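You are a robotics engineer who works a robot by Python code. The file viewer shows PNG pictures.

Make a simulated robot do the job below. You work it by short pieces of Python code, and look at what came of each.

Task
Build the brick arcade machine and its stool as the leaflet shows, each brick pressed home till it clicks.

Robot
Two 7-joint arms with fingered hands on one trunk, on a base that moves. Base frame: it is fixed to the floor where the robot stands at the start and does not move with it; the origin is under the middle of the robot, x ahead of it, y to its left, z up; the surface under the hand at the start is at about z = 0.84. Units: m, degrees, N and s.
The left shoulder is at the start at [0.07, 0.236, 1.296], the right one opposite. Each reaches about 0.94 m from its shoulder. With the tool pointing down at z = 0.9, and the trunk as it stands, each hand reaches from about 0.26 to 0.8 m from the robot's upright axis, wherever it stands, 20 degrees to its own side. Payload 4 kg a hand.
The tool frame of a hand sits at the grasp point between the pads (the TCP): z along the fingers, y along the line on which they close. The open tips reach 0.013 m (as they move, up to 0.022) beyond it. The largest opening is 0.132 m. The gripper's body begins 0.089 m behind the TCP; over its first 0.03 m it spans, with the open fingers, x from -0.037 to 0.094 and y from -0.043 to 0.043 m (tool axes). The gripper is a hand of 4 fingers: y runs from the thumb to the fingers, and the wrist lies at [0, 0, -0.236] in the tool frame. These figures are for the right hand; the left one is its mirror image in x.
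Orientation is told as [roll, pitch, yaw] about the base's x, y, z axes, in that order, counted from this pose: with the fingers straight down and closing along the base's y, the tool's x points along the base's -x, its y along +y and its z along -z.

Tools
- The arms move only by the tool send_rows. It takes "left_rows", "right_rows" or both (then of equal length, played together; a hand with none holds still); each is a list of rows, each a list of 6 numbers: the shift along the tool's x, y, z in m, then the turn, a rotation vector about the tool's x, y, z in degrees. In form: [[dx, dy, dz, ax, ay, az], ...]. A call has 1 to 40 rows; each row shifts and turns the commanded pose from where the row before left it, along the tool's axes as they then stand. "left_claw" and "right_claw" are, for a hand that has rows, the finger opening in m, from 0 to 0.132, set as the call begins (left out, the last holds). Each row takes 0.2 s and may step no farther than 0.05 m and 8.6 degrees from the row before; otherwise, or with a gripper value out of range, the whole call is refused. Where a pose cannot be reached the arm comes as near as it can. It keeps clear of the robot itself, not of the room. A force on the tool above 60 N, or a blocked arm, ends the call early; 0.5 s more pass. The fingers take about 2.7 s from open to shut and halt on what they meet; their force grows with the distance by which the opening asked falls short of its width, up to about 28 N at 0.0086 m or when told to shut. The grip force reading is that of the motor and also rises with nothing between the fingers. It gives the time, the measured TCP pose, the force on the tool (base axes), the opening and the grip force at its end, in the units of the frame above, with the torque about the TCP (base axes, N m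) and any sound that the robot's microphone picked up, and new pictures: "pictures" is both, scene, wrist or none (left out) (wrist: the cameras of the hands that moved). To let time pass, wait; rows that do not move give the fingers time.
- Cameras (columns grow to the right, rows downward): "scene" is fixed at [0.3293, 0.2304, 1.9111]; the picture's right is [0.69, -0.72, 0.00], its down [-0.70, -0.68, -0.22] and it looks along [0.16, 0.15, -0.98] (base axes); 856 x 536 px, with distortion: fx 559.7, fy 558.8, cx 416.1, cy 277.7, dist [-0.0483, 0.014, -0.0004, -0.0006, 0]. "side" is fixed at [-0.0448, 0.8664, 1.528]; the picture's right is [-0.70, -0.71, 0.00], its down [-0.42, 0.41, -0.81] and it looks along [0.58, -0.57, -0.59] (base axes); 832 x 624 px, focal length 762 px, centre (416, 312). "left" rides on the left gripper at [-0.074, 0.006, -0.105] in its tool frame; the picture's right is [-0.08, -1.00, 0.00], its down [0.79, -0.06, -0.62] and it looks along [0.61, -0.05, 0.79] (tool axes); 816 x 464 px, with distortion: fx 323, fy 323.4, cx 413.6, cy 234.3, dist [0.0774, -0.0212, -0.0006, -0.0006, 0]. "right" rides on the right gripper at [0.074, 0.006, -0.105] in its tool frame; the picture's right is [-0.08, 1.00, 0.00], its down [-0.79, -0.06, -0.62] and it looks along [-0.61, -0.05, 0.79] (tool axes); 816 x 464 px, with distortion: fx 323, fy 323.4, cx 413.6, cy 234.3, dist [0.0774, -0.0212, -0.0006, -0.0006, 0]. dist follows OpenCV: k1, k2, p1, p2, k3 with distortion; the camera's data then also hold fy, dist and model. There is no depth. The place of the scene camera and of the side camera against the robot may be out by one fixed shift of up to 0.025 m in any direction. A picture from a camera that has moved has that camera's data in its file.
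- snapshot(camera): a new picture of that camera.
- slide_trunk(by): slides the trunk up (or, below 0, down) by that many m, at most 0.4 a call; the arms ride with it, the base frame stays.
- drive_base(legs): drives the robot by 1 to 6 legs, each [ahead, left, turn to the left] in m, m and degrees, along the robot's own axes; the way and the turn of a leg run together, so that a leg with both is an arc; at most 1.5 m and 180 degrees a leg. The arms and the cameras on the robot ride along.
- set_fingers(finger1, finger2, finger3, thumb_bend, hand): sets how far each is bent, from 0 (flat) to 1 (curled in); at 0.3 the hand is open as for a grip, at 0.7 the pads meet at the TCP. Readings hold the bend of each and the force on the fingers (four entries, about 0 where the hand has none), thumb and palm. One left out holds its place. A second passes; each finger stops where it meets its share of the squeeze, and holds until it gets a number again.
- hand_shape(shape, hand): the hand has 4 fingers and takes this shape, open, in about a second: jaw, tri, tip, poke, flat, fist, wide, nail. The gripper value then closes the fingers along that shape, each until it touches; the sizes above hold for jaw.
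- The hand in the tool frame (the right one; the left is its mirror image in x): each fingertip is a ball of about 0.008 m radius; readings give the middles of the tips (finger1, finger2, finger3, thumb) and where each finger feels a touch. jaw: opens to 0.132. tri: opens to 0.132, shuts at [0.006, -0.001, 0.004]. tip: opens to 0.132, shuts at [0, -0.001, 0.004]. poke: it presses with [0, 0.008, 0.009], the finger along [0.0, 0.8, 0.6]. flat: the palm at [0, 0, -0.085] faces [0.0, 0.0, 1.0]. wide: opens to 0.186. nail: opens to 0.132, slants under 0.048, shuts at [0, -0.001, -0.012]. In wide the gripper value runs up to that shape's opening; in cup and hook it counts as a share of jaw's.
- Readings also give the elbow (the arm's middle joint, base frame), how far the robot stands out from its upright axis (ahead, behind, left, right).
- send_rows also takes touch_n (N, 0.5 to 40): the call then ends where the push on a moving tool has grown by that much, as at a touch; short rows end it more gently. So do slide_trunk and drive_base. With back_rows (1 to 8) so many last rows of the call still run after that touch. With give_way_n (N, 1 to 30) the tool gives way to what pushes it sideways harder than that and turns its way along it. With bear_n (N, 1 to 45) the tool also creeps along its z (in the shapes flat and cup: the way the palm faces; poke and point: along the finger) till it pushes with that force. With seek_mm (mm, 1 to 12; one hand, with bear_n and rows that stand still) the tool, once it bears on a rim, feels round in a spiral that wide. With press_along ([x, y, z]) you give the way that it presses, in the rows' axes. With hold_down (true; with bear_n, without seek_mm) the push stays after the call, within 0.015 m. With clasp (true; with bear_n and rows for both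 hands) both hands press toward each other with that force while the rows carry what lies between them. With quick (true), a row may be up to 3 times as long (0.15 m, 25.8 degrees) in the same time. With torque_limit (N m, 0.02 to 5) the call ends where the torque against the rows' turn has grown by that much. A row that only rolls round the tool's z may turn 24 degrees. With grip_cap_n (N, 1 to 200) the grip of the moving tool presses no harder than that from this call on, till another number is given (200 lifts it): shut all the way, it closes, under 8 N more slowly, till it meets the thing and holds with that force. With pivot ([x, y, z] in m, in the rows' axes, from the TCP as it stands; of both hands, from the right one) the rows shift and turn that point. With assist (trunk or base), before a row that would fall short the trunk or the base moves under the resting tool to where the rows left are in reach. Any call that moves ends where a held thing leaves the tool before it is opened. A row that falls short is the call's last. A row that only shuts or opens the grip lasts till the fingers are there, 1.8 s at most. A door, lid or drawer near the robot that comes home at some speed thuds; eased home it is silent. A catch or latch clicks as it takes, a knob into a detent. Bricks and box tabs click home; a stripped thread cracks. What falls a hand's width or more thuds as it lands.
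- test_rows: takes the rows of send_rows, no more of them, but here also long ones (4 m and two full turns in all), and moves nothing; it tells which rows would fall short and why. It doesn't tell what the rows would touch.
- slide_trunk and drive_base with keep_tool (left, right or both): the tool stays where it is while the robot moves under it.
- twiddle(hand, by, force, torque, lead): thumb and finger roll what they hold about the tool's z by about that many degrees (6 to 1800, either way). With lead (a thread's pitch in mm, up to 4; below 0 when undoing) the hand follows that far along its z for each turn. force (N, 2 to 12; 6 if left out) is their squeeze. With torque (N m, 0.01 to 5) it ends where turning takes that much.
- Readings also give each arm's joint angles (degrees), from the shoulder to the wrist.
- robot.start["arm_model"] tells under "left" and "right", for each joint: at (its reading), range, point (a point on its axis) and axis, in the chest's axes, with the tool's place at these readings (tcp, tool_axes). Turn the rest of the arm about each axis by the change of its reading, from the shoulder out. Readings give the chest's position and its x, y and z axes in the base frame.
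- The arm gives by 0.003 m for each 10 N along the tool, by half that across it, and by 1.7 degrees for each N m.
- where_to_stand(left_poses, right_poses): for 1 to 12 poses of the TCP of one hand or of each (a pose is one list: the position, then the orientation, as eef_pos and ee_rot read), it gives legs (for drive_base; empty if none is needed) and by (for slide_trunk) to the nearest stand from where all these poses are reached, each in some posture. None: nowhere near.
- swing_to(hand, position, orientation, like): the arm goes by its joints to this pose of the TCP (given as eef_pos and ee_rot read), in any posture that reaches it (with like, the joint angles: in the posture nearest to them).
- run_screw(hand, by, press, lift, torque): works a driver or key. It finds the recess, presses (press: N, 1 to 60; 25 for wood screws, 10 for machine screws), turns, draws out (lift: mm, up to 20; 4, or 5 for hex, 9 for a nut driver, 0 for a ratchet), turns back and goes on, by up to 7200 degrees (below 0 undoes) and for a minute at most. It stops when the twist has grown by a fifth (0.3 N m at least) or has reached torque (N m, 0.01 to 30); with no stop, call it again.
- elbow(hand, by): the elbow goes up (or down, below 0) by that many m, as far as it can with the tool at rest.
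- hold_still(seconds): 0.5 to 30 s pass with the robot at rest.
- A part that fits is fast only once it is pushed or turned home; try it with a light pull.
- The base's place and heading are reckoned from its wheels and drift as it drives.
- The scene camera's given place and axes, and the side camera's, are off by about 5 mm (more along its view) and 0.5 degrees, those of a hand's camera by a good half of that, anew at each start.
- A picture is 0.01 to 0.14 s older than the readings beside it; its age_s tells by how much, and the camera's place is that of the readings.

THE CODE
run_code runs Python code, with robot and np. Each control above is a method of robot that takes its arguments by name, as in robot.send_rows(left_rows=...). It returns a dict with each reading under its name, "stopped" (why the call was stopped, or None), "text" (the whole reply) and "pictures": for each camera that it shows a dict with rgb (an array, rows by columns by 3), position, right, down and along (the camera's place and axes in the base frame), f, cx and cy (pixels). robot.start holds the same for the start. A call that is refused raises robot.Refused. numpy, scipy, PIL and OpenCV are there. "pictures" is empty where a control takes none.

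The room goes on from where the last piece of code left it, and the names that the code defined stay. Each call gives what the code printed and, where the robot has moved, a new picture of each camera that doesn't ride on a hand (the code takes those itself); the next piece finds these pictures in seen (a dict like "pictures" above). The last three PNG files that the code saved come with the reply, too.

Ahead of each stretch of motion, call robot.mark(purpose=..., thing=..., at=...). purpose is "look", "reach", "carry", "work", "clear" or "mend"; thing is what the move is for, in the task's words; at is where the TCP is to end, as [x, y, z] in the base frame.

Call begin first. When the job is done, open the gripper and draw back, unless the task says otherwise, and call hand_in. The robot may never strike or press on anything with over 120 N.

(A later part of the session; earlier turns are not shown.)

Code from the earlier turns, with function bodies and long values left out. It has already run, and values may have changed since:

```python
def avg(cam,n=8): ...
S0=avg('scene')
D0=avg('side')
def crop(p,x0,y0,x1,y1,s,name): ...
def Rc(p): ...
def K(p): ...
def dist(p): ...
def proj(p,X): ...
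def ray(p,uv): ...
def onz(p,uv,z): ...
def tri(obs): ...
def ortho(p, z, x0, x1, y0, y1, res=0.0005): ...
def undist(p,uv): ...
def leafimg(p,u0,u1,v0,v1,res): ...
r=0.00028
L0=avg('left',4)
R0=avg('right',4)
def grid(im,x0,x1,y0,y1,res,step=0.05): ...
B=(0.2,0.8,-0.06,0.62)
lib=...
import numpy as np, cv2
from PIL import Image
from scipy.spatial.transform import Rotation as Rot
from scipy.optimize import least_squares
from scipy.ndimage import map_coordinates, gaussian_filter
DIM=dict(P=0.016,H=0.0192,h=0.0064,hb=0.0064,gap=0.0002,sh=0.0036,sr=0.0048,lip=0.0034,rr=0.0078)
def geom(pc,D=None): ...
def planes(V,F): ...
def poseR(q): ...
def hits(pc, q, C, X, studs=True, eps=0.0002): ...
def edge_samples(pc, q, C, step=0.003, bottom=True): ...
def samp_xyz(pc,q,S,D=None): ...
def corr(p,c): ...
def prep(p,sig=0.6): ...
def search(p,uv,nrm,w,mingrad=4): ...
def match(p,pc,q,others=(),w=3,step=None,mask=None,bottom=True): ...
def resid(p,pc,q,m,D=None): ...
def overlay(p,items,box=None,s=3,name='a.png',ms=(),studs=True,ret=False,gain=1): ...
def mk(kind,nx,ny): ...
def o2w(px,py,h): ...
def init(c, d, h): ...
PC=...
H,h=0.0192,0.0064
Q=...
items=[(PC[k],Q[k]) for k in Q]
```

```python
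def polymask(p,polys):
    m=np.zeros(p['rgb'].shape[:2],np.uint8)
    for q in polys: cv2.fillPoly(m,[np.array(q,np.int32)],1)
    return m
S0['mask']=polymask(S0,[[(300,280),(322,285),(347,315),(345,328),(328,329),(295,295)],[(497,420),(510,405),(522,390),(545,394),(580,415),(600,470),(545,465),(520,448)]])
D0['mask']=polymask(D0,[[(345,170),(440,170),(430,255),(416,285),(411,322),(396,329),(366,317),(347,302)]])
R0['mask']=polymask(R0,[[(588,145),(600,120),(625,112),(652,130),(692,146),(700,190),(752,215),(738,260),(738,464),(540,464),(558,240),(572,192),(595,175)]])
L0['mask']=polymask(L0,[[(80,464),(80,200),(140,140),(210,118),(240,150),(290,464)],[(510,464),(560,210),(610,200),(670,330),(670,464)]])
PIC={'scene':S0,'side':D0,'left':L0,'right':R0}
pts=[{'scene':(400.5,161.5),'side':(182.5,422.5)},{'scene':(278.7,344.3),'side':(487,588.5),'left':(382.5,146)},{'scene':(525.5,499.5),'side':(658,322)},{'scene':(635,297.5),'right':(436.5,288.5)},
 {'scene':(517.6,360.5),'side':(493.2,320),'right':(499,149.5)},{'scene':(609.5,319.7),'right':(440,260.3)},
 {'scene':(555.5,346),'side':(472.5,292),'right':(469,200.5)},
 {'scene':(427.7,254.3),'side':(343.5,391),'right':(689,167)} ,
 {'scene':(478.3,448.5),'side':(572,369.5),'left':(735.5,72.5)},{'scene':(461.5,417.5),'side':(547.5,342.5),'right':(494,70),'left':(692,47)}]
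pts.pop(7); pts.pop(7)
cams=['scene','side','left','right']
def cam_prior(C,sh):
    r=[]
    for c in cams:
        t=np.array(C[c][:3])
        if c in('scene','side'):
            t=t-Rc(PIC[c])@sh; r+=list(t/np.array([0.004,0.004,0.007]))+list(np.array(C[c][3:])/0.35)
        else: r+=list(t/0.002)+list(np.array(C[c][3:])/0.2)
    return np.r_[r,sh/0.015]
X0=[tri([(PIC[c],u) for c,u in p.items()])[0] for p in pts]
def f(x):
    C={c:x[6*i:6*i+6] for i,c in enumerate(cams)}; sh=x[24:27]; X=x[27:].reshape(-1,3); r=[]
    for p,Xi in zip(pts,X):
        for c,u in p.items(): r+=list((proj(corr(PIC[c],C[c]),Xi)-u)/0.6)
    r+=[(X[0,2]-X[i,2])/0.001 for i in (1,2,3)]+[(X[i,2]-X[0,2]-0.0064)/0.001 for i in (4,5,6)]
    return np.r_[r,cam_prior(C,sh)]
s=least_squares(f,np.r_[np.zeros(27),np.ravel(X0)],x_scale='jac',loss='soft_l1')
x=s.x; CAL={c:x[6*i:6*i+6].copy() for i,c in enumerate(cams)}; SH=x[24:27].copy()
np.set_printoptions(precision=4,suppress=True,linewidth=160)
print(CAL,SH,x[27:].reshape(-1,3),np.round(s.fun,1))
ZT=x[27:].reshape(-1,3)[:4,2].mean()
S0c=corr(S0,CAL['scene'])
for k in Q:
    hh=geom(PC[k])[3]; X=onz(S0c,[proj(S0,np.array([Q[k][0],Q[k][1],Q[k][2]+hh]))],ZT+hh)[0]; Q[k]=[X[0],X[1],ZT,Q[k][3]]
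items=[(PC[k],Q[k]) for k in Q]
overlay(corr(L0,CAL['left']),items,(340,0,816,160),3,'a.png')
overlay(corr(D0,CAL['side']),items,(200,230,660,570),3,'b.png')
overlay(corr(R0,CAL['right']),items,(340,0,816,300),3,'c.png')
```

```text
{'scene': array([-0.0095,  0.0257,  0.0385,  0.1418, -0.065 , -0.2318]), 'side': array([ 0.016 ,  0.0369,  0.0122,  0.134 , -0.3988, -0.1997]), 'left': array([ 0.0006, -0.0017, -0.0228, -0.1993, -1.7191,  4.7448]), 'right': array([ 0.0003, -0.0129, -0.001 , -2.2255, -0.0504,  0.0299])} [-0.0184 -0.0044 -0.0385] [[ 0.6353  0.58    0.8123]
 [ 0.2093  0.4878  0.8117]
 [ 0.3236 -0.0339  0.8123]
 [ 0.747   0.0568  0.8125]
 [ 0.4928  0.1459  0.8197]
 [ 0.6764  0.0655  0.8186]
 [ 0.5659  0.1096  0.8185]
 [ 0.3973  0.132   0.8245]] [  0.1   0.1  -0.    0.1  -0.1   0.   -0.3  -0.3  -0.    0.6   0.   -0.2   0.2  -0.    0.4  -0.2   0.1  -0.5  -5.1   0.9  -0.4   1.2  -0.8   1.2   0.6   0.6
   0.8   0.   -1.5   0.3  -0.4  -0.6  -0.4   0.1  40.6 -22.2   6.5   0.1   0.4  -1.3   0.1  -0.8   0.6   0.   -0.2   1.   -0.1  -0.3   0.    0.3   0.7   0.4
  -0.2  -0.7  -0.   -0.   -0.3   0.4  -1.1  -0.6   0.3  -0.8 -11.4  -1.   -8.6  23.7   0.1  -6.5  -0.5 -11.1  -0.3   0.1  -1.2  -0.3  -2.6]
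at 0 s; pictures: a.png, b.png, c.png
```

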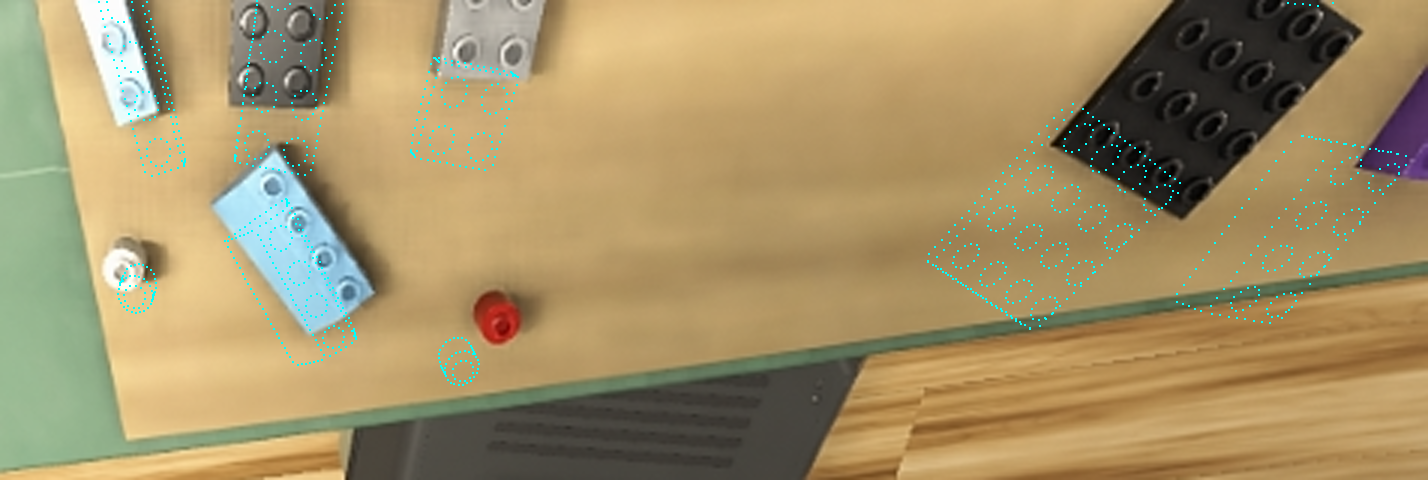

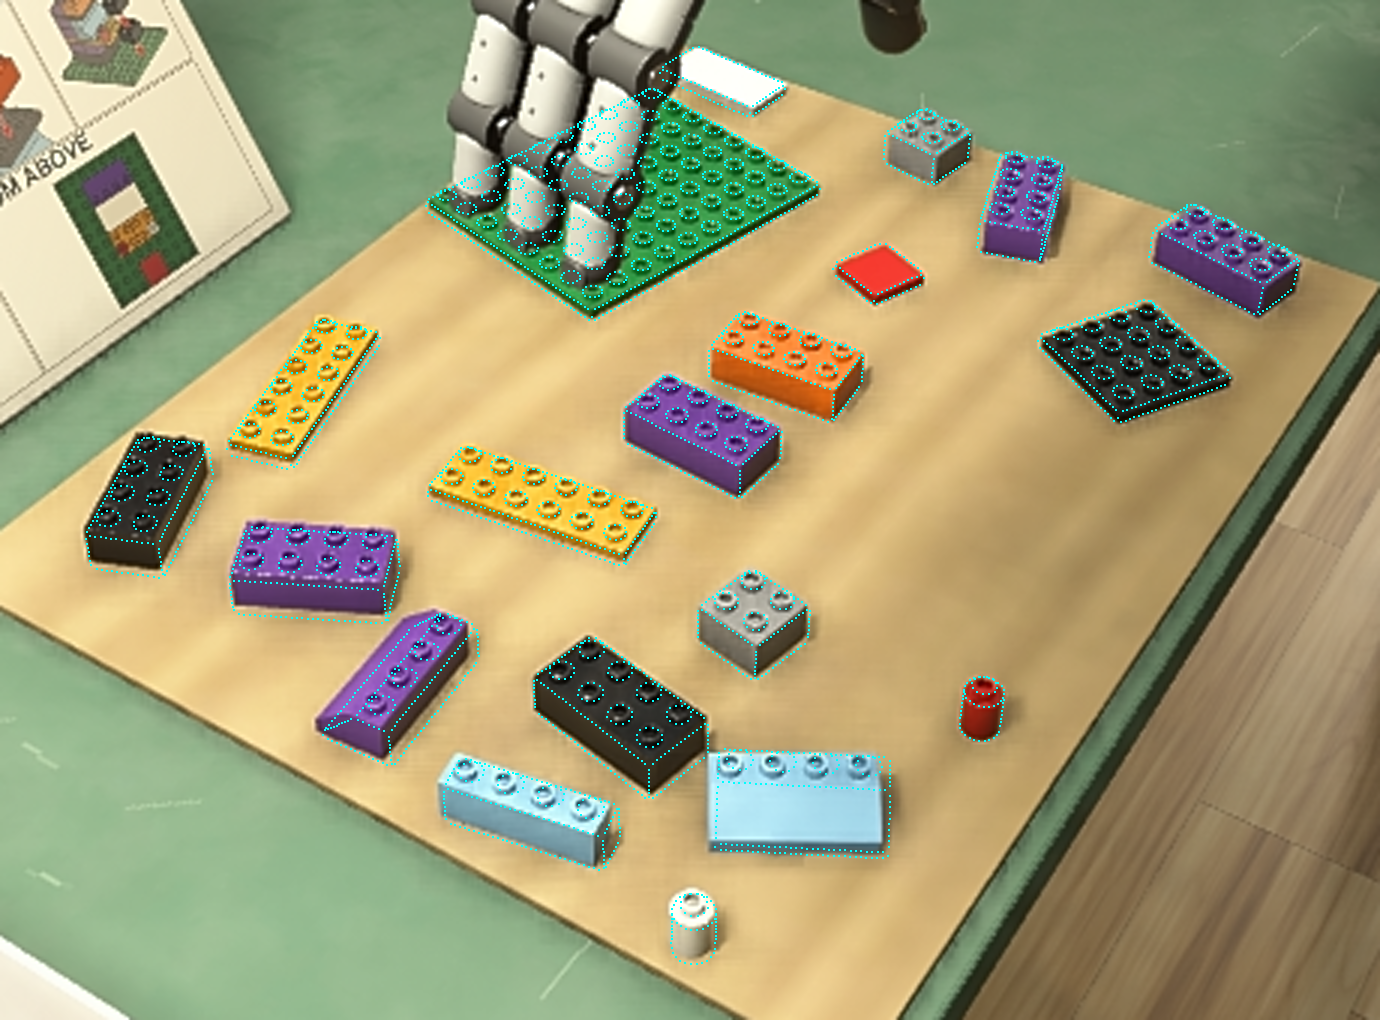

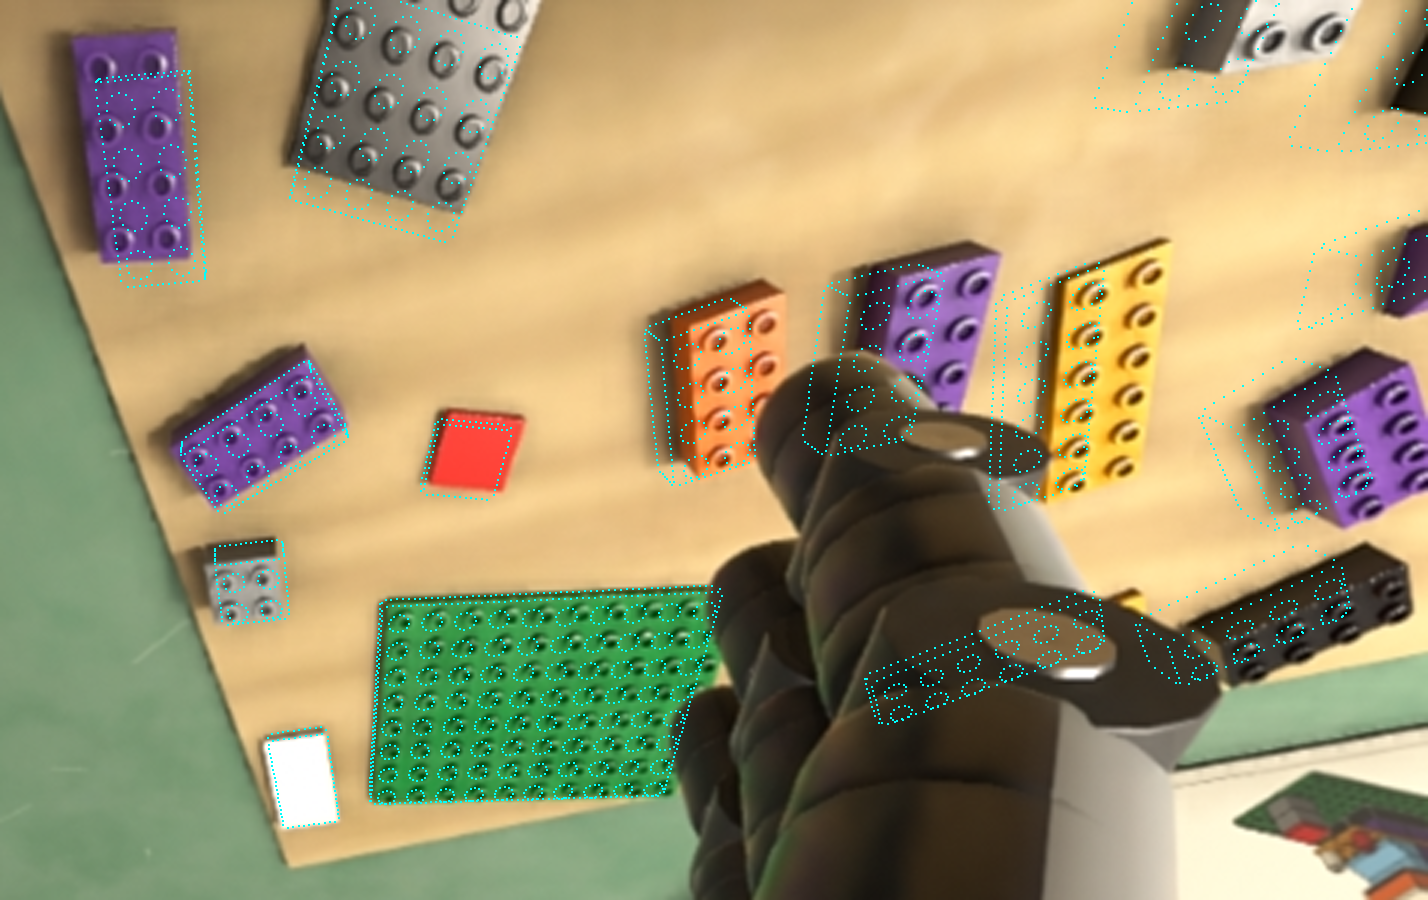

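```python
for k in Q:
    hh=geom(PC[k])[3]; X=onz(S0,[proj(S0c,np.array([Q[k][0],Q[k][1],Q[k][2]+hh]))],0.8545+hh)[0]; Q[k]=[X[0],X[1],0.8545,Q[k][3]]
pts=pts[:7]+[{'scene':(491.0,401.6),'side':(582.3,330),'right':(494,70)},{'scene':(461.4,417.4),'side':(573,369),'left':(692,47)},{'scene':(478.2,448.5),'side':(609.7,355.7),'left':(735.5,72.5)},{'scene':(407.9,297.9),'side':(409,413.7),'right':(729,79.7)}]
X0=[tri([(PIC[c],u) for c,u in p.items()])[0] for p in pts]
def f(x):
    C={c:x[6*i:6*i+6] for i,c in enumerate(cams)}; sh=x[24:27]; X=x[27:].reshape(-1,3); r=[]
    for p,Xi in zip(pts,X):
        for c,u in p.items(): r+=list((proj(corr(PIC[c],C[c]),Xi)-u)/0.6)
    r+=[(X[0,2]-X[i,2])/0.001 for i in (1,2,3)]+[(X[i,2]-X[0,2]-0.0064)/0.001 for i in range(4,11)]
    return np.r_[r,cam_prior(C,sh)]
s=least_squares(f,np.r_[np.zeros(27),np.ravel(X0)],x_scale='jac')
x=s.x; CAL={c:x[6*i:6*i+6].copy() for i,c in enumerate(cams)}; SH=x[24:27].copy()
print(CAL,SH,x[27:].reshape(-1,3),np.round(s.fun,1))
ZT=x[27:].reshape(-1,3)[:4,2].mean()
S0c=corr(S0,CAL['scene'])
for k in Q:
    hh=geom(PC[k])[3]; X=onz(S0c,[proj(S0,np.array([Q[k][0],Q[k][1],Q[k][2]+hh]))],ZT+hh)[0]; Q[k]=[X[0],X[1],ZT,Q[k][3]]
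items=[(PC[k],Q[k]) for k in Q]
overlay(corr(L0,CAL['left']),items,(340,0,816,160),3,'a.png')
overlay(corr(R0,CAL['right']),items,(340,0,816,300),3,'c.png')
```

```text
{'scene': array([ 0.0011,  0.0166,  0.0223, -0.3103, -0.0232, -0.4221]), 'side': array([ 0.0057,  0.014 ,  0.0341, -0.5748, -0.2413, -0.0234]), 'left': array([ 0.0007, -0.0053, -0.0002, -0.3643, -0.0992,  0.4478]), 'right': array([ 0.0002, -0.0012, -0.0055,  0.1671, -0.6092, -0.1841])} [-0.0016 -0.0099 -0.0244] [[ 0.6424  0.5742  0.8562]
 [ 0.2312  0.4865  0.8562]
 [ 0.344  -0.0216  0.8555]
 [ 0.7529  0.0609  0.8565]
 [ 0.5094  0.1467  0.8588]
 [ 0.6834  0.069   0.8622]
 [ 0.5795  0.1129  0.8588]
 [ 0.4084  0.1215  0.8763]
 [ 0.3669  0.1567  0.8598]
 [ 0.3475  0.0978  0.8611]
 [ 0.4517  0.3743  0.8628]] [ -1.7   1.8  -1.   -1.9   0.5  -3.    1.2   0.4   0.5   0.3   1.3  -6.3   5.3  -0.2   1.7   0.1   1.2  -1.4  -0.4  -0.2   5.5  -0.1   3.1   4.2   2.    1.5
   2.1  -0.2   1.2  -1.3   4.9  -1.2   3.6   2.1   1.4  16.  -26.6   5.2  -7.1  -7.8  -1.5  -4.8   2.8  -1.7   0.7   0.6  -1.   -4.    5.1  -2.6  -1.   -1.7
  -4.    0.5   2.9   1.8   0.    3.9   0.    0.7  -0.4  -3.7  -0.4  -3.8  13.7  -2.8  -1.4   0.2  -1.2   0.8   0.   -0.9  -0.1  -1.2  -0.6  -0.6   2.2  -1.6
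  -0.7  -0.1   0.4  -2.7  -0.1  -1.8  -0.5   2.2   0.1  -0.6  -2.8   0.8  -3.   -0.9  -0.1  -0.7  -1.6]
at 0 s; pictures: a.png, c.png
```

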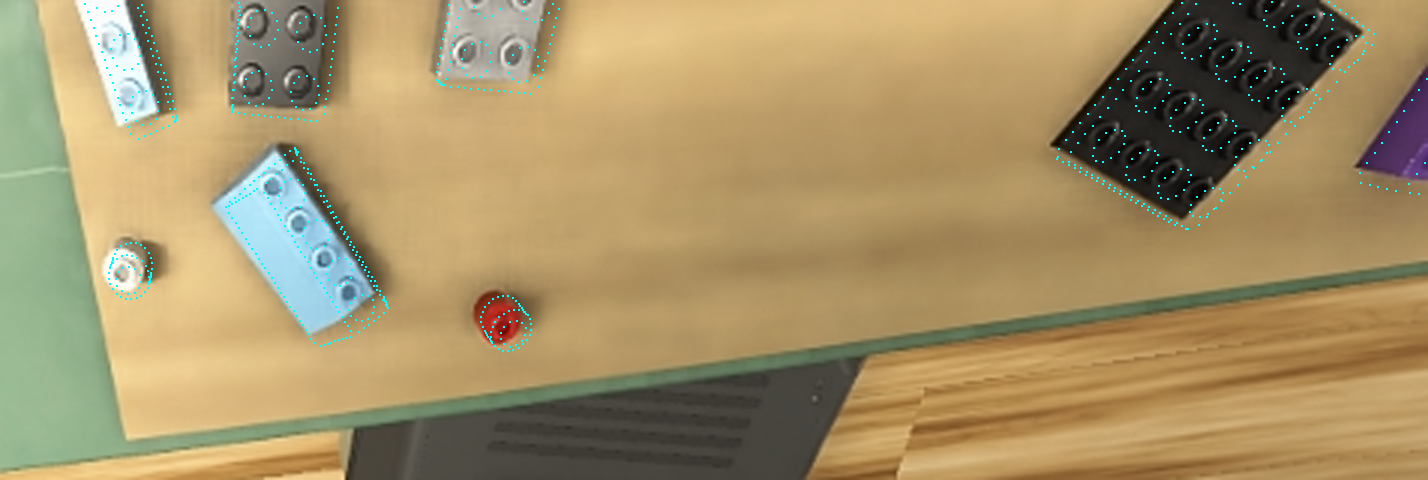

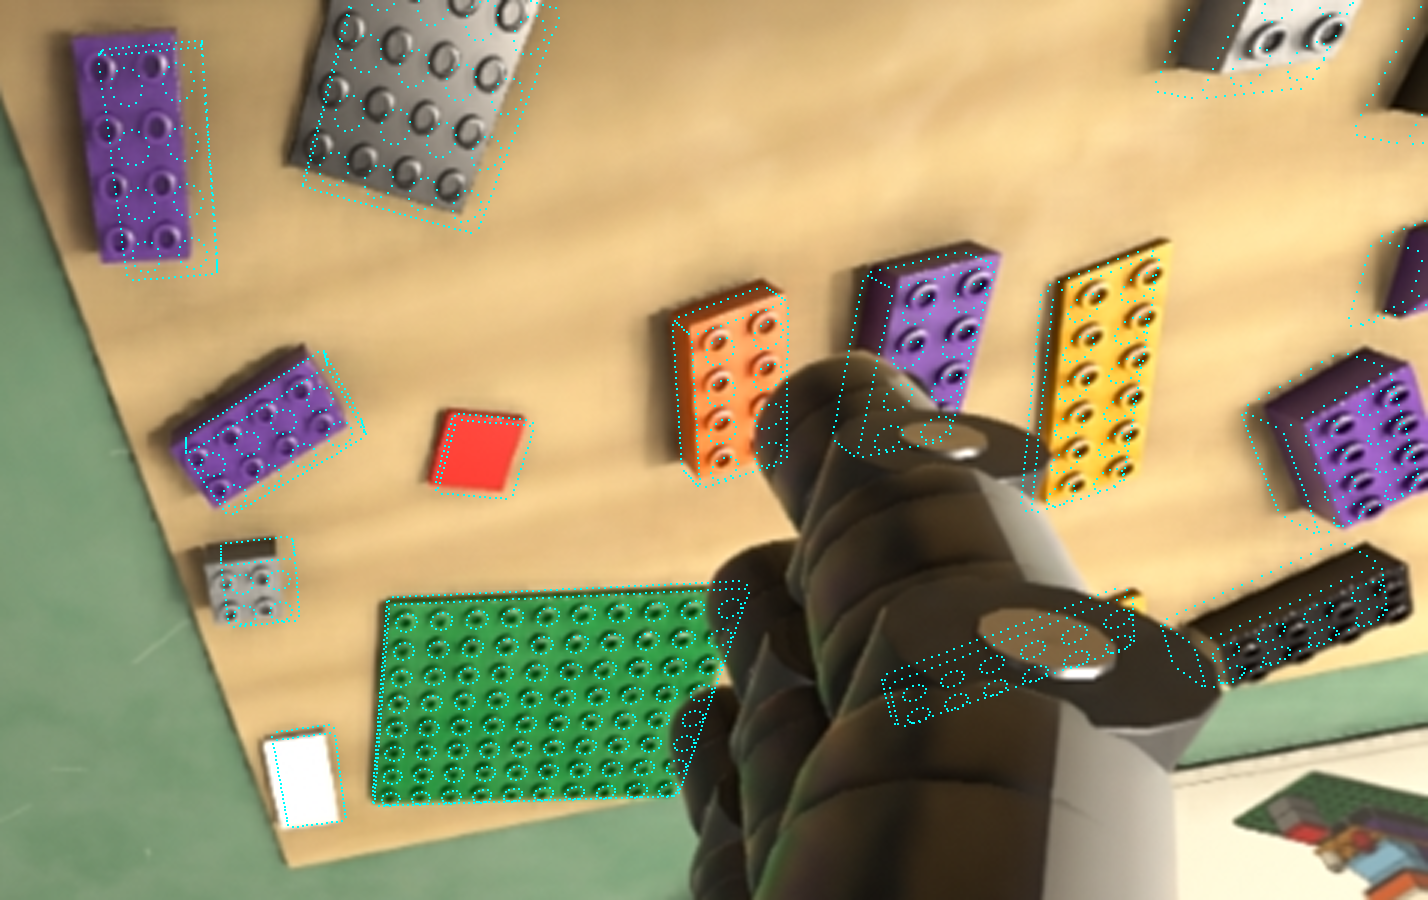

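```python
for k in Q:
    hh=geom(PC[k])[3]; X=onz(S0,[proj(S0c,np.array([Q[k][0],Q[k][1],Q[k][2]+hh]))],0.8545+hh)[0]; Q[k]=[X[0],X[1],0.8545,Q[k][3]]
pts[7]['side']=(547.5,343)
X0=[tri([(PIC[c],u) for c,u in p.items()])[0] for p in pts]
s=least_squares(f,np.r_[np.zeros(27),np.ravel(X0)],x_scale='jac')
x=s.x; CAL={c:x[6*i:6*i+6].copy() for i,c in enumerate(cams)}; SH=x[24:27].copy()
print(CAL,SH,np.round(s.fun,1))
ZT=x[27:].reshape(-1,3)[:4,2].mean(); print(ZT)
S0c=corr(S0,CAL['scene'])
for k in Q:
    hh=geom(PC[k])[3]; X=onz(S0c,[proj(S0,np.array([Q[k][0],Q[k][1],Q[k][2]+hh]))],ZT+hh)[0]; Q[k]=[X[0],X[1],ZT,Q[k][3]]
ba = r'''
from scipy.sparse import lil_matrix
def bundle(views,ws=(3,2,1.5,1.5),dims=('P','H','h','hb'),vsig=(0.0003,0.05),verbose=True,zprior=None):
    # views: dicts cam, pic, names (pieces that lie at their first place in it), others (further occluders)
    global ZT,SH
    names=sorted({n for v in views for n in v['names']})
    wv=[i for i,v in enumerate(views) if v['cam'] in('left','right')]
    for v in views: v.setdefault('d',np.zeros(6)); prep(v['pic'])
    for w in ws:
        M=[]
        for vi,v in enumerate(views):
            p=corr(v['pic'],CAL[v['cam']]+v['d'])
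            for n in v['names']:
                oth=[(PC[o],Q[o]) for o in v['names'] if o!=n and np.linalg.norm(np.array(Q[o][:2])-Q[n][:2])<0.14]+list(v.get('others',[]))
                m=match(p,PC[n],Q[n],oth,w*v.get('wf',1))
                if m: M.append((vi,n,m))
        o_d=28; o_q=o_d+len(dims); o_v=o_q+3*len(names)
        x0=np.r_[np.ravel([CAL[c] for c in cams]),SH,ZT,[DIM[d] for d in dims],np.ravel([[Q[n][0],Q[n][1],Q[n][3]] for n in names]),np.ravel([views[i]['d'] for i in wv])]
        def un(x):
            C={c:x[6*i:6*i+6] for i,c in enumerate(cams)}; D=dict(DIM); D.update(zip(dims,x[o_d:o_q]))
            q={n:[x[o_q+3*i],x[o_q+3*i+1],x[27],x[o_q+3*i+2]] for i,n in enumerate(names)}
            dv={i:x[o_v+6*j:o_v+6*j+6] for j,i in enumerate(wv)}
            return C,D,q,dv
        def fun(x):
            C,D,q,dv=un(x); ps=[corr(v['pic'],C[v['cam']]+dv.get(i,0)) for i,v in enumerate(views)]
            r=np.concatenate([resid(ps[vi],PC[n],q[n],m,D) for vi,n,m in M])
            r=np.sign(r)*np.sqrt(np.log1p((r/0.4)**2))*0.5
            pr=[cam_prior(C,x[24:27]),[(q[n][3]-Q[n][3])/(0.01 if PC[n]['kind']=='round' else 20) for n in names]]+[np.r_[dv[i][:3]/vsig[0],dv[i][3:]/vsig[1]] for i in wv]
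            if zprior: pr.append([(x[27]-zprior[0])/zprior[1]])
            return np.r_[r,np.concatenate(pr)]
        nr=len(fun(x0)); Sp=lil_matrix((nr,len(x0)),dtype=int); k=0
        for vi,n,m in M:
            L=len(m['w']); ci=cams.index(views[vi]['cam']); ni=names.index(n)
            Sp[k:k+L,6*ci:6*ci+6]=1; Sp[k:k+L,27:o_q]=1; Sp[k:k+L,o_q+3*ni:o_q+3*ni+3]=1
            if vi in wv: j=wv.index(vi); Sp[k:k+L,o_v+6*j:o_v+6*j+6]=1
            k+=L
        k0=k; k+=len(cam_prior(CAL,SH))
        for ci in range(4): Sp[k0+6*ci:k0+6*ci+6,6*ci:6*ci+6]=1
        Sp[k0:k,24:27]=1
        for ni in range(len(names)): Sp[k,o_q+3*ni+2]=1; k+=1
        for j in range(6*len(wv)): Sp[k,o_v+j]=1; k+=1
        if zprior: Sp[k,27]=1
        from scipy.optimize._numdiff import approx_derivative, group_columns
        Sp=Sp.tocsr(); gr=group_columns(Sp); x=x0.copy()
        for it in range(7):
            r=fun(x); J=approx_derivative(fun,x,method='2-point',abs_step=1e-7,f0=r,sparsity=(Sp,gr)).toarray()
            A=J.T@J; dx=-np.linalg.solve(A+1e-9*np.diag(np.diag(A))+1e-9*np.eye(len(x)),J.T@r); a=1
            while a>0.02 and (fun(x+a*dx)**2).sum()>(r**2).sum(): a/=2
            x=x+a*dx
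        C,D,q,dv=un(x)
        for c in cams: CAL[c]=C[c].copy()
        SH=x[24:27].copy(); ZT=x[27]; DIM.update(D)
        for n in Q: Q[n][2]=ZT
        Q.update(q)
        for i in wv: views[i]['d']=dv[i].copy()
    sd=np.sqrt(np.diag(np.linalg.inv(A+1e-9*np.eye(len(x)))))
    if verbose:
        for i,c in enumerate(cams): print(c,'mm',np.round(CAL[c][:3]*1e3,2),'deg',np.round(CAL[c][3:],2),'+-',np.round(sd[6*i:6*i+3]*1e3,1),np.round(sd[6*i+3:6*i+6],2))
        print('ZT',round(ZT,4),'+-',round(sd[27],4),'SH',SH,{d:round(DIM[d]*1e3,2) for d in dims})
        for vi,v in enumerate(views):
            p=corr(v['pic'],CAL[v['cam']]+v['d']); rr=[resid(p,PC[n],Q[n],m) for i,n,m in M if i==vi]
            if rr: rr=np.concatenate(rr); print(v['cam'],len(rr),'med',np.round(np.median(abs(rr)),2),'d',np.round(v['d'][:3]*1e3,2),np.round(v['d'][3:],2))
    return M
'''
exec(ba)
VIEWS=[dict(cam=c,pic=PIC[c],names=list(Q)) for c in cams]
import time; t=time.time()
M=bundle(VIEWS); print(time.time()-t)
items=[(PC[k],Q[k]) for k in Q]
overlay(corr(L0,CAL['left']+VIEWS[2]['d']),items,(340,0,816,160),3,'a.png')
overlay(corr(D0,CAL['side']),items,(200,230,660,570),3,'b.png')
overlay(corr(R0,CAL['right']+VIEWS[3]['d']),items,(340,0,816,300),3,'c.png')
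for k,v in Q.items(): print(k,np.round(v,4))
```

```text
{'scene': array([-0.0043,  0.0106,  0.0006,  0.1435, -0.235 , -0.2268]), 'side': array([ 0.0074,  0.0039, -0.0068,  0.0349, -0.4232, -0.0445]), 'left': array([ 0.0005, -0.0007, -0.0007, -0.0704, -0.0928,  0.2499]), 'right': array([ 0.0004, -0.0007, -0.0005, -0.071 , -0.0665,  0.0224])} [-0.0096 -0.0026 -0.0013] [ 0.1 -0.4  0.2  0.2  0.3 -0.2 -0.2 -0.1 -0.   0.6  1.  -0.7  0.6  1.2 -0.1 -0.5 -0.4 -0.4 -0.4  0.6 -0.1  0.2  0.   0.5  0.3  0.5  0.5  0.2  0.3 -0.   0.3
 -0.1  0.4  0.  -0.3 -0.4 -0.5 -0.6 -0.4 -0.5 -1.1 -0.4 -0.7 -0.3  0.9  0.8 -0.7  0.9  0.9 -1.1 -0.8 -1.4  0.5  0.8 -0.5  0.5  0.   0.1  0.3 -0.9 -0.2  0.
 -0.2 -0.3 -0.1 -1.1  0.2  0.6  0.1  0.5  0.2  0.4 -0.7 -0.6 -0.3 -0.  -0.5  0.1 -1.2 -0.1  0.3 -0.4 -0.3 -0.4 -0.5  1.2  0.2 -0.4 -0.3 -0.4 -0.3  0.1 -0.6
 -0.2 -0.1]
0.847030990070611
scene mm [-1.73 10.93  2.89] deg [ 0.17 -0.17 -0.29] +- [3.6 3.6 3.5] [0.18 0.18 0.13]
side mm [ 7.25  7.43 -4.96] deg [-0.09 -0.45  0.24] +- [2.5 2.2 4.1] [0.06 0.11 0.08]
left mm [ 1.29 -0.4  -1.6 ] deg [-0.12 -0.1   0.33] +- [1.7 1.6 1.6] [0.17 0.13 0.12]
right mm [ 1.17 -1.61 -0.09] deg [-0.03  0.07  0.03] +- [1.8 1.6 1.5] [0.11 0.1  0.11]
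ZT 0.8475 +- 0.0026 SH [-0.0085 -0.0033 -0.005 ] {'P': np.float64(15.9), 'H': np.float64(18.03), 'h': np.float64(5.5), 'hb': np.float64(0.38)}
scene 931 med 0.15 d [0. 0. 0.] [0. 0. 0.]
side 1267 med 0.1 d [0. 0. 0.] [0. 0. 0.]
left 292 med 0.18 d [ 0.03 -0.01 -0.04] [-0.01 -0.01  0.02]
right 726 med 0.14 d [ 0.03 -0.04 -0.  ] [-0.  0.  0.]
20.90443778038025
base [  0.6452   0.1786   0.8475 -91.9925]
blackA [  0.6171   0.4984   0.8475 -54.8204]
blackB [0.3868 0.4382 0.8475 2.6538]
purA [   0.5335    0.4727    0.8475 -139.3825]
purB [   0.4806    0.2957    0.8475 -171.7125]
purC [  0.4894   0.0494   0.8475 -60.5422]
purD [  0.3907   0.0141   0.8475 178.5116]
yelA [  0.637    0.3979   0.8475 -63.3237]
yelB [   0.5029    0.3725    0.8475 -160.495 ]
bslope [   0.3089    0.4225    0.8475 -135.1328]
pslope [  0.4635   0.4887   0.8475 107.5551]
blue [   0.377     0.4966    0.8475 -157.3662]
bplate [   0.3795    0.1054    0.8475 -108.4961]
orange [   0.4872    0.2316    0.8475 -164.1075]
greyA [  0.3845   0.3648   0.8475 -88.1771]
greyB [  0.5596   0.04     0.8475 -86.7132]
wtile [   0.6885    0.0625    0.8475 -173.8539]
rtile [   0.509     0.1391    0.8475 -100.9899]
red [  0.2893   0.3356   0.8475 -90.    ]
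white [  0.2973   0.4891   0.8475 -90.    ]
at 0 s; pictures: a.png, b.png, c.png
```

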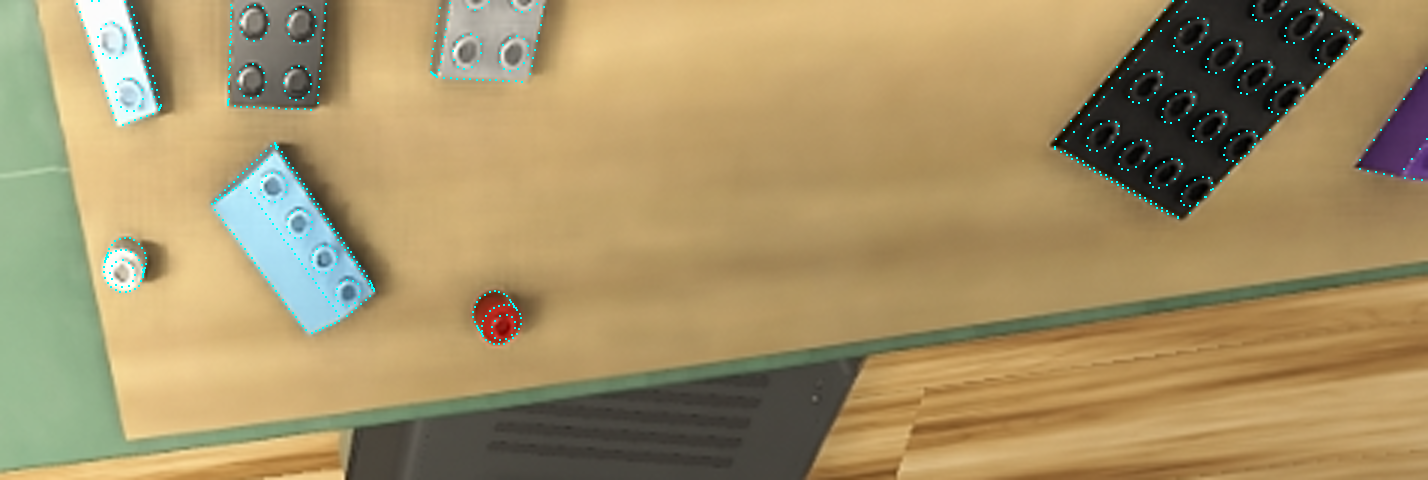

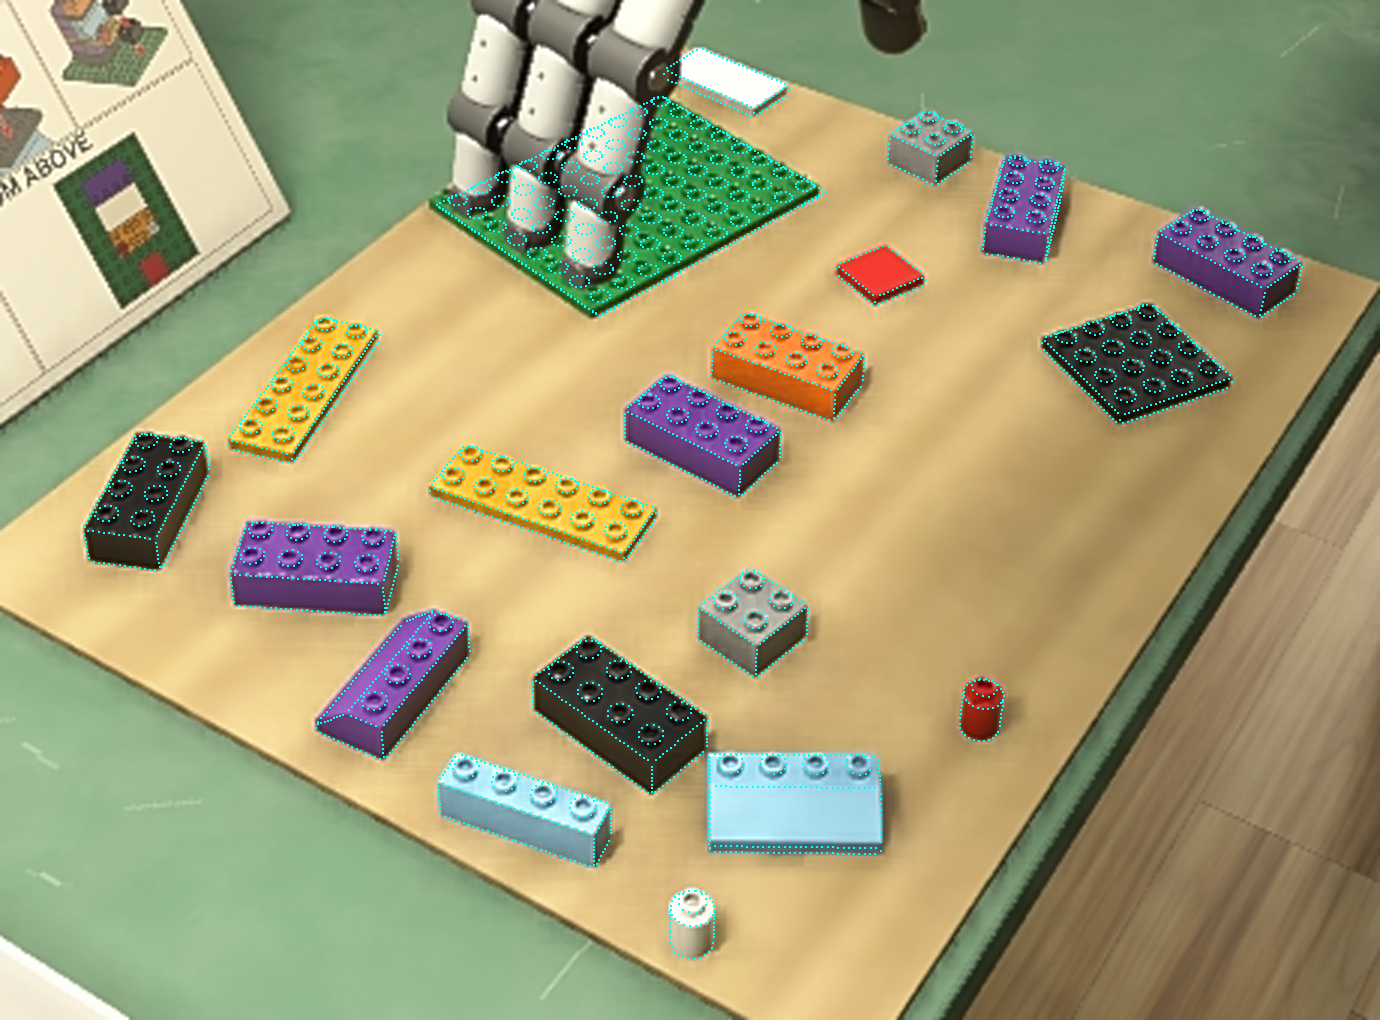

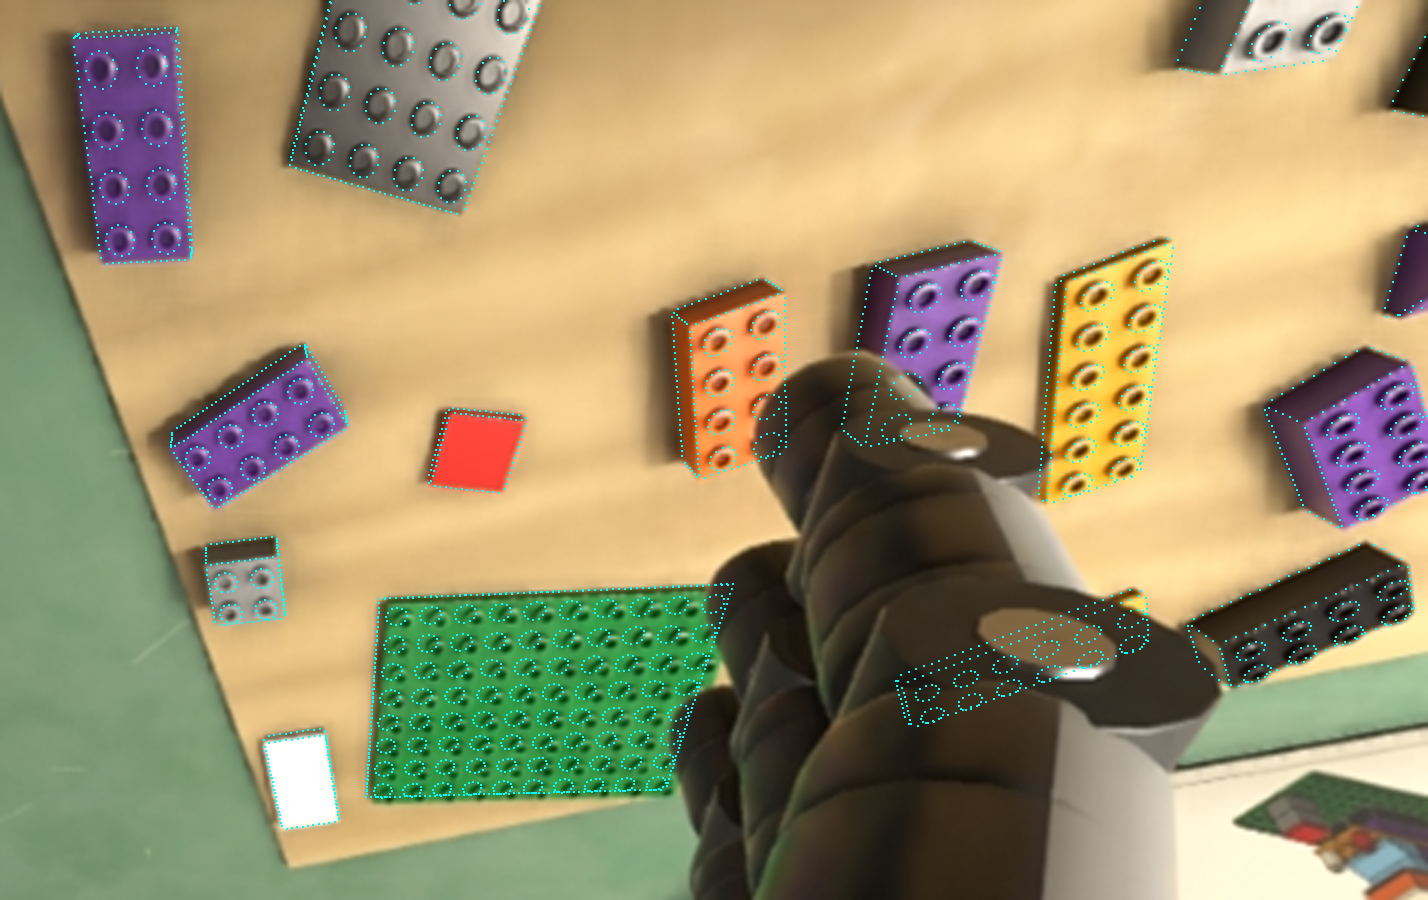

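```python
DIM.update(P=0.016,H=0.0192,h=0.0064,hb=0.0064)
R_DOWN=np.diag([-1.,1,-1])
def Rtool(rpy): return Rot.from_euler('xyz',rpy,degrees=True).as_matrix()@R_DOWN
def rows_between(p0,R0_,p1,R1,n):
    rv=Rot.from_matrix(R0_.T@R1).as_rotvec(); rows=[]; R=R0_.copy()
    for i in range(n):
        rows.append(list(R.T@(np.array(p1)-p0)/n)+list(np.degrees(rv)/n)); R=R@Rot.from_rotvec(rv/n).as_matrix()
    return rows
st=robot.start
def test(p1,yaw,hand='left'):
    p0=np.array(st[hand+'_eef_pos']); R=Rtool(st[hand+'_ee_rot']); rows=[]; n=4
    for i in range(n):
        Rn=Rtool([0,0,yaw*(i+1)/n]); rows+=rows_between(p0+(np.array(p1)-p0)*i/n,R,p0+(np.array(p1)-p0)*(i+1)/n,Rn,1); R=Rn
    r=robot.test_rows(**{hand+'_rows':[[float(a) for a in r] for r in rows]})
    return r['text']
for p1,yaw in [((0.66,0.15,0.875),-2),((0.66,0.15,0.875),88),((0.66,0.15,0.875),178),((0.66,0.15,0.875),268),((0.689,0.0625,0.865),96),((0.39,0.014,0.87),88),((0.29,0.336,0.87),88),((0.617,0.498,0.87),35)]:
    print(p1,yaw,test(p1,yaw))
print('right',test((0.645,0.15,0.875),88,'right'))
```

```text
(0.66, 0.15, 0.875) -2 left hand would fall short: row 3, 4 (row 3: joint 1, 2 at its end (1 is at the shoulder); short by 0.027 m and 0.0 degrees; another posture of the arm reaches the last pose; with assist the robot looks for a place from which the rows are in reach)
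left fingertips at the last pose, as now bent (base frame): [[0.685, 0.223, 0.871], [0.662, 0.224, 0.871], [0.639, 0.225, 0.871], [0.657, 0.074, 0.872]]
(0.66, 0.15, 0.875) 88 left hand would fall short: row 3, 4 (row 3: joint 1, 2 at its end (1 is at the shoulder); short by 0.027 m and 4.0 degrees; another posture of the arm reaches the last pose; with assist the robot looks for a place from which the rows are in reach)
left fingertips at the last pose, as now bent (base frame): [[0.586, 0.176, 0.871], [0.585, 0.153, 0.871], [0.585, 0.13, 0.871], [0.735, 0.147, 0.872]]
(0.66, 0.15, 0.875) 178 left hand would fall short: row 3, 4 (row 3: joint 1, 2 at its end (1 is at the shoulder); short by 0.026 m and 8.0 degrees; another posture of the arm reaches the last pose; with assist the robot looks for a place from which the rows are in reach)
left fingertips at the last pose, as now bent (base frame): [[0.634, 0.077, 0.871], [0.657, 0.076, 0.871], [0.68, 0.075, 0.871], [0.662, 0.226, 0.872]]
(0.66, 0.15, 0.875) 268 left hand would fall short: row 3, 4 (row 3: joint 1, 2 at its end (1 is at the shoulder); short by 0.027 m and 12.0 degrees; another posture of the arm reaches the last pose; with assist the robot looks for a place from which the rows are in reach)
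left fingertips at the last pose, as now bent (base frame): [[0.732, 0.125, 0.871], [0.733, 0.148, 0.871], [0.734, 0.171, 0.871], [0.583, 0.153, 0.872]]
(0.689, 0.0625, 0.865) 96 left hand would fall short: row 3, 4 (row 3: joint 1, 2 at its end (1 is at the shoulder); short by 0.086 m and 13.0 degrees; another posture of the arm reaches the last pose; with assist the robot looks for a place from which the rows are in reach)
left fingertips at the last pose, as now bent (base frame): [[0.612, 0.078, 0.861], [0.615, 0.055, 0.861], [0.617, 0.032, 0.861], [0.764, 0.07, 0.862]]
(0.39, 0.014, 0.87) 88 left hand would fall short: row 3, 4 (row 3: the arm would meet the other arm; short by 0.038 m and 6.0 degrees; the last pose is in reach with the trunk moved by 0.05 m; with assist the robot looks for a place from which the rows are in reach)
left fingertips at the last pose, as now bent (base frame): [[0.316, 0.04, 0.865], [0.315, 0.017, 0.865], [0.315, -0.006, 0.865], [0.465, 0.011, 0.866]]
(0.29, 0.336, 0.87) 88 every row is in reach
left fingertips at the last pose, as now bent (base frame): [[0.216, 0.362, 0.866], [0.215, 0.339, 0.866], [0.215, 0.316, 0.865], [0.365, 0.333, 0.867]]
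(0.617, 0.498, 0.87) 35 left hand would fall short: row 4 (row 4: joint 1, 2 at its end (1 is at the shoulder); short by 0.035 m and 3.0 degrees; another posture of the arm reaches the last pose; with assist the robot looks for a place from which the rows are in reach)
left fingertips at the last pose, as now bent (base frame): [[0.593, 0.572, 0.867], [0.574, 0.559, 0.867], [0.555, 0.546, 0.866], [0.66, 0.436, 0.867]]
right right hand would fall short: row 4 (row 4: joint 2 at its end (1 is at the shoulder); short by 0.083 m and 20.0 degrees; no clear posture reaches the last pose from here; it does with the base 0.1 m ahead and 0.0 to the left; it does with the tool turned by [10.0, -11.0, 0.0] degrees about the base axes; with assist the robot looks for a place from which the rows are in reach)
right fingertips at the last pose, as now bent (base frame): [[0.57, 0.128, 0.871], [0.571, 0.151, 0.871], [0.571, 0.174, 0.871], [0.719, 0.146, 0.873]]
at 0 s; pictures: scene, side
```

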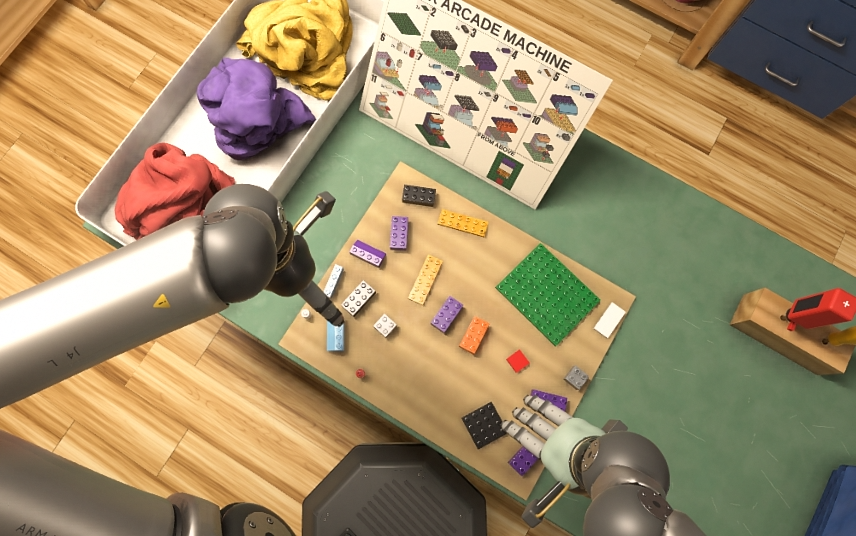

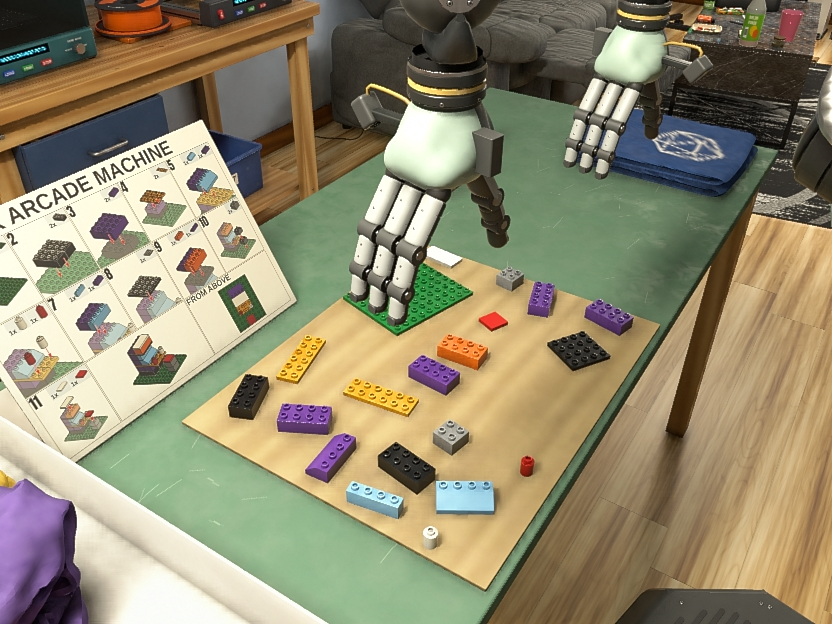

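```python
AM=robot.start['arm_model']
CH=np.array(robot.start['chest position']); CA=np.array(robot.start['chest axes'])
def fk(q,hand='left',chest=None,allp=False):
    m=AM[hand]; R=np.eye(3); t=np.zeros(3); pts=[]; axs=[]
    for i in range(7):
        a=np.array(m['axis'][i]); a=a/np.linalg.norm(a); p=np.array(m['point'][i])
        pts.append(R@p+t); axs.append(R@a)
        Ri=Rot.from_rotvec(a*np.radians(q[i]-m['at'][i])).as_matrix()
        t=R@(p-Ri@p)+t; R=R@Ri
    ch=CH if chest is None else chest
    P_=CA.T@(R@np.array(m['tcp'])+t)+ch; Rt=CA.T@R@np.array(m['tool_axes']).T
    if allp: return P_,Rt,np.array(pts)@CA+ch,np.array(axs)@CA
    return P_,Rt
print(fk(AM['left']['at']))
def ik(p,R,q0,hand='left',chest=None,wq=1e-4):
    rg=np.array(AM[hand]['range']); q0=np.clip(q0,rg[:,0]+1,rg[:,1]-1); mid=rg.mean(1); hw=(rg[:,1]-rg[:,0])/2
    def f(q):
        P_,Rt=fk(q,hand,chest); return np.r_[(P_-p)*10,Rot.from_matrix(R.T@Rt).as_rotvec()*2,0.02*((q-mid)/hw)**3]
    s=least_squares(f,q0,bounds=(rg[:,0],rg[:,1]),x_scale=50); return s.x,np.linalg.norm(s.fun[:3])/10
for name,p1,yaws in [('base',(0.66,0.15,0.875),(-2,88,178,268)),('basehi',(0.645,0.15,1.02),(88,)),('wtile',(0.689,0.0625,0.865),(6,96,186)),('purD',(0.39,0.014,0.87),(88,268)),('red',(0.29,0.336,0.87),(0,88,180)),('blackA',(0.617,0.498,0.87),(35,215)),('blackB',(0.387,0.438,0.9),(-87,93,3)),('purC',(0.489,0.049,0.87),(30,210))]:
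    for y in yaws:
        q,e=ik(np.array(p1),Rtool([0,0,y]),[100,40,-90,80,0,70,y-90]); print(name,y,np.round(q),round(e,4),np.round(fk(q,allp=True)[2][3],2))
```

```text
(array([0.3254, 0.4515, 1.1711]), array([[-1.    , -0.0001,  0.0013],
       [-0.0001,  1.    ,  0.0008],
       [-0.0013,  0.0008, -1.    ]]))
base -2 [  93.   10. -125.   54.  -62.   22. -133.] 0.0 [0.42 0.27 1.29]
base 88 [  90.   10. -119.   52.  -66.   18.  -47.] 0.0 [0.42 0.27 1.28]
base 178 [  90.   10. -119.   52.  -66.   18.   43.] 0.0 [0.42 0.27 1.28]
base 268 [  89.   11. -114.   50.  -70.   14.  130.] 0.0 [0.42 0.27 1.27]
basehi 88 [ 111.   13. -127.   69.  -67.   31.  -37.] 0.0 [0.4  0.29 1.4 ]
wtile 6 [  88.  -11. -146.   31.  -52.   44. -115.] 0.0001 [0.41 0.15 1.26]
wtile 96 [  88.  -12. -145.   29.  -53.   44.  -26.] 0.0001 [0.41 0.15 1.26]
wtile 186 [  88.  -12. -145.   29.  -53.   44.   64.] 0.0001 [0.41 0.15 1.26]
purD 88 [  96.    9. -119.  111.  -62.   -4.    8.] 0.0 [0.42 0.26 1.32]
purD 268 [ 74.  18. -93. 106. -84. -14. 172.] 0.0094 [0.4  0.31 1.2 ]
red 0 [  75.   80. -102.  137.  -73.  -21. -125.] 0.0 [0.16 0.57 1.27]
red 88 [  75.   80. -102.  137.  -73.  -21.  -37.] 0.0 [0.16 0.57 1.27]
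red 180 [  75.   80. -102.  137.  -73.  -21.   55.] 0.0 [0.16 0.57 1.27]
blackA 35 [  78.   27.  -82.    2.  -81.   -3. -170.] 0.0033 [0.39 0.36 1.24]
blackA 215 [ 78.  27. -81.   2. -81.  -4.   9.] 0.0033 [0.39 0.36 1.24]
blackB -87 [  68.   40. -147.   16.   84.  112. -129.] 0.0947 [0.32 0.45 1.17]
blackB 93 [  87.   81. -102.  115.  -76.   -7.  -54.] 0.0 [0.15 0.57 1.29]
blackB 3 [  88.   81. -104.  115.  -76.   -7. -144.] 0.0 [0.15 0.57 1.29]
purC 30 [  95.   14. -118.   96.  -63.    2.  -68.] 0.0 [0.41 0.29 1.31]
purC 210 [  94.   14. -117.   96.  -64.    2.  111.] 0.0 [0.41 0.29 1.31]
at 0 s; pictures: none, as the robot has not moved
```

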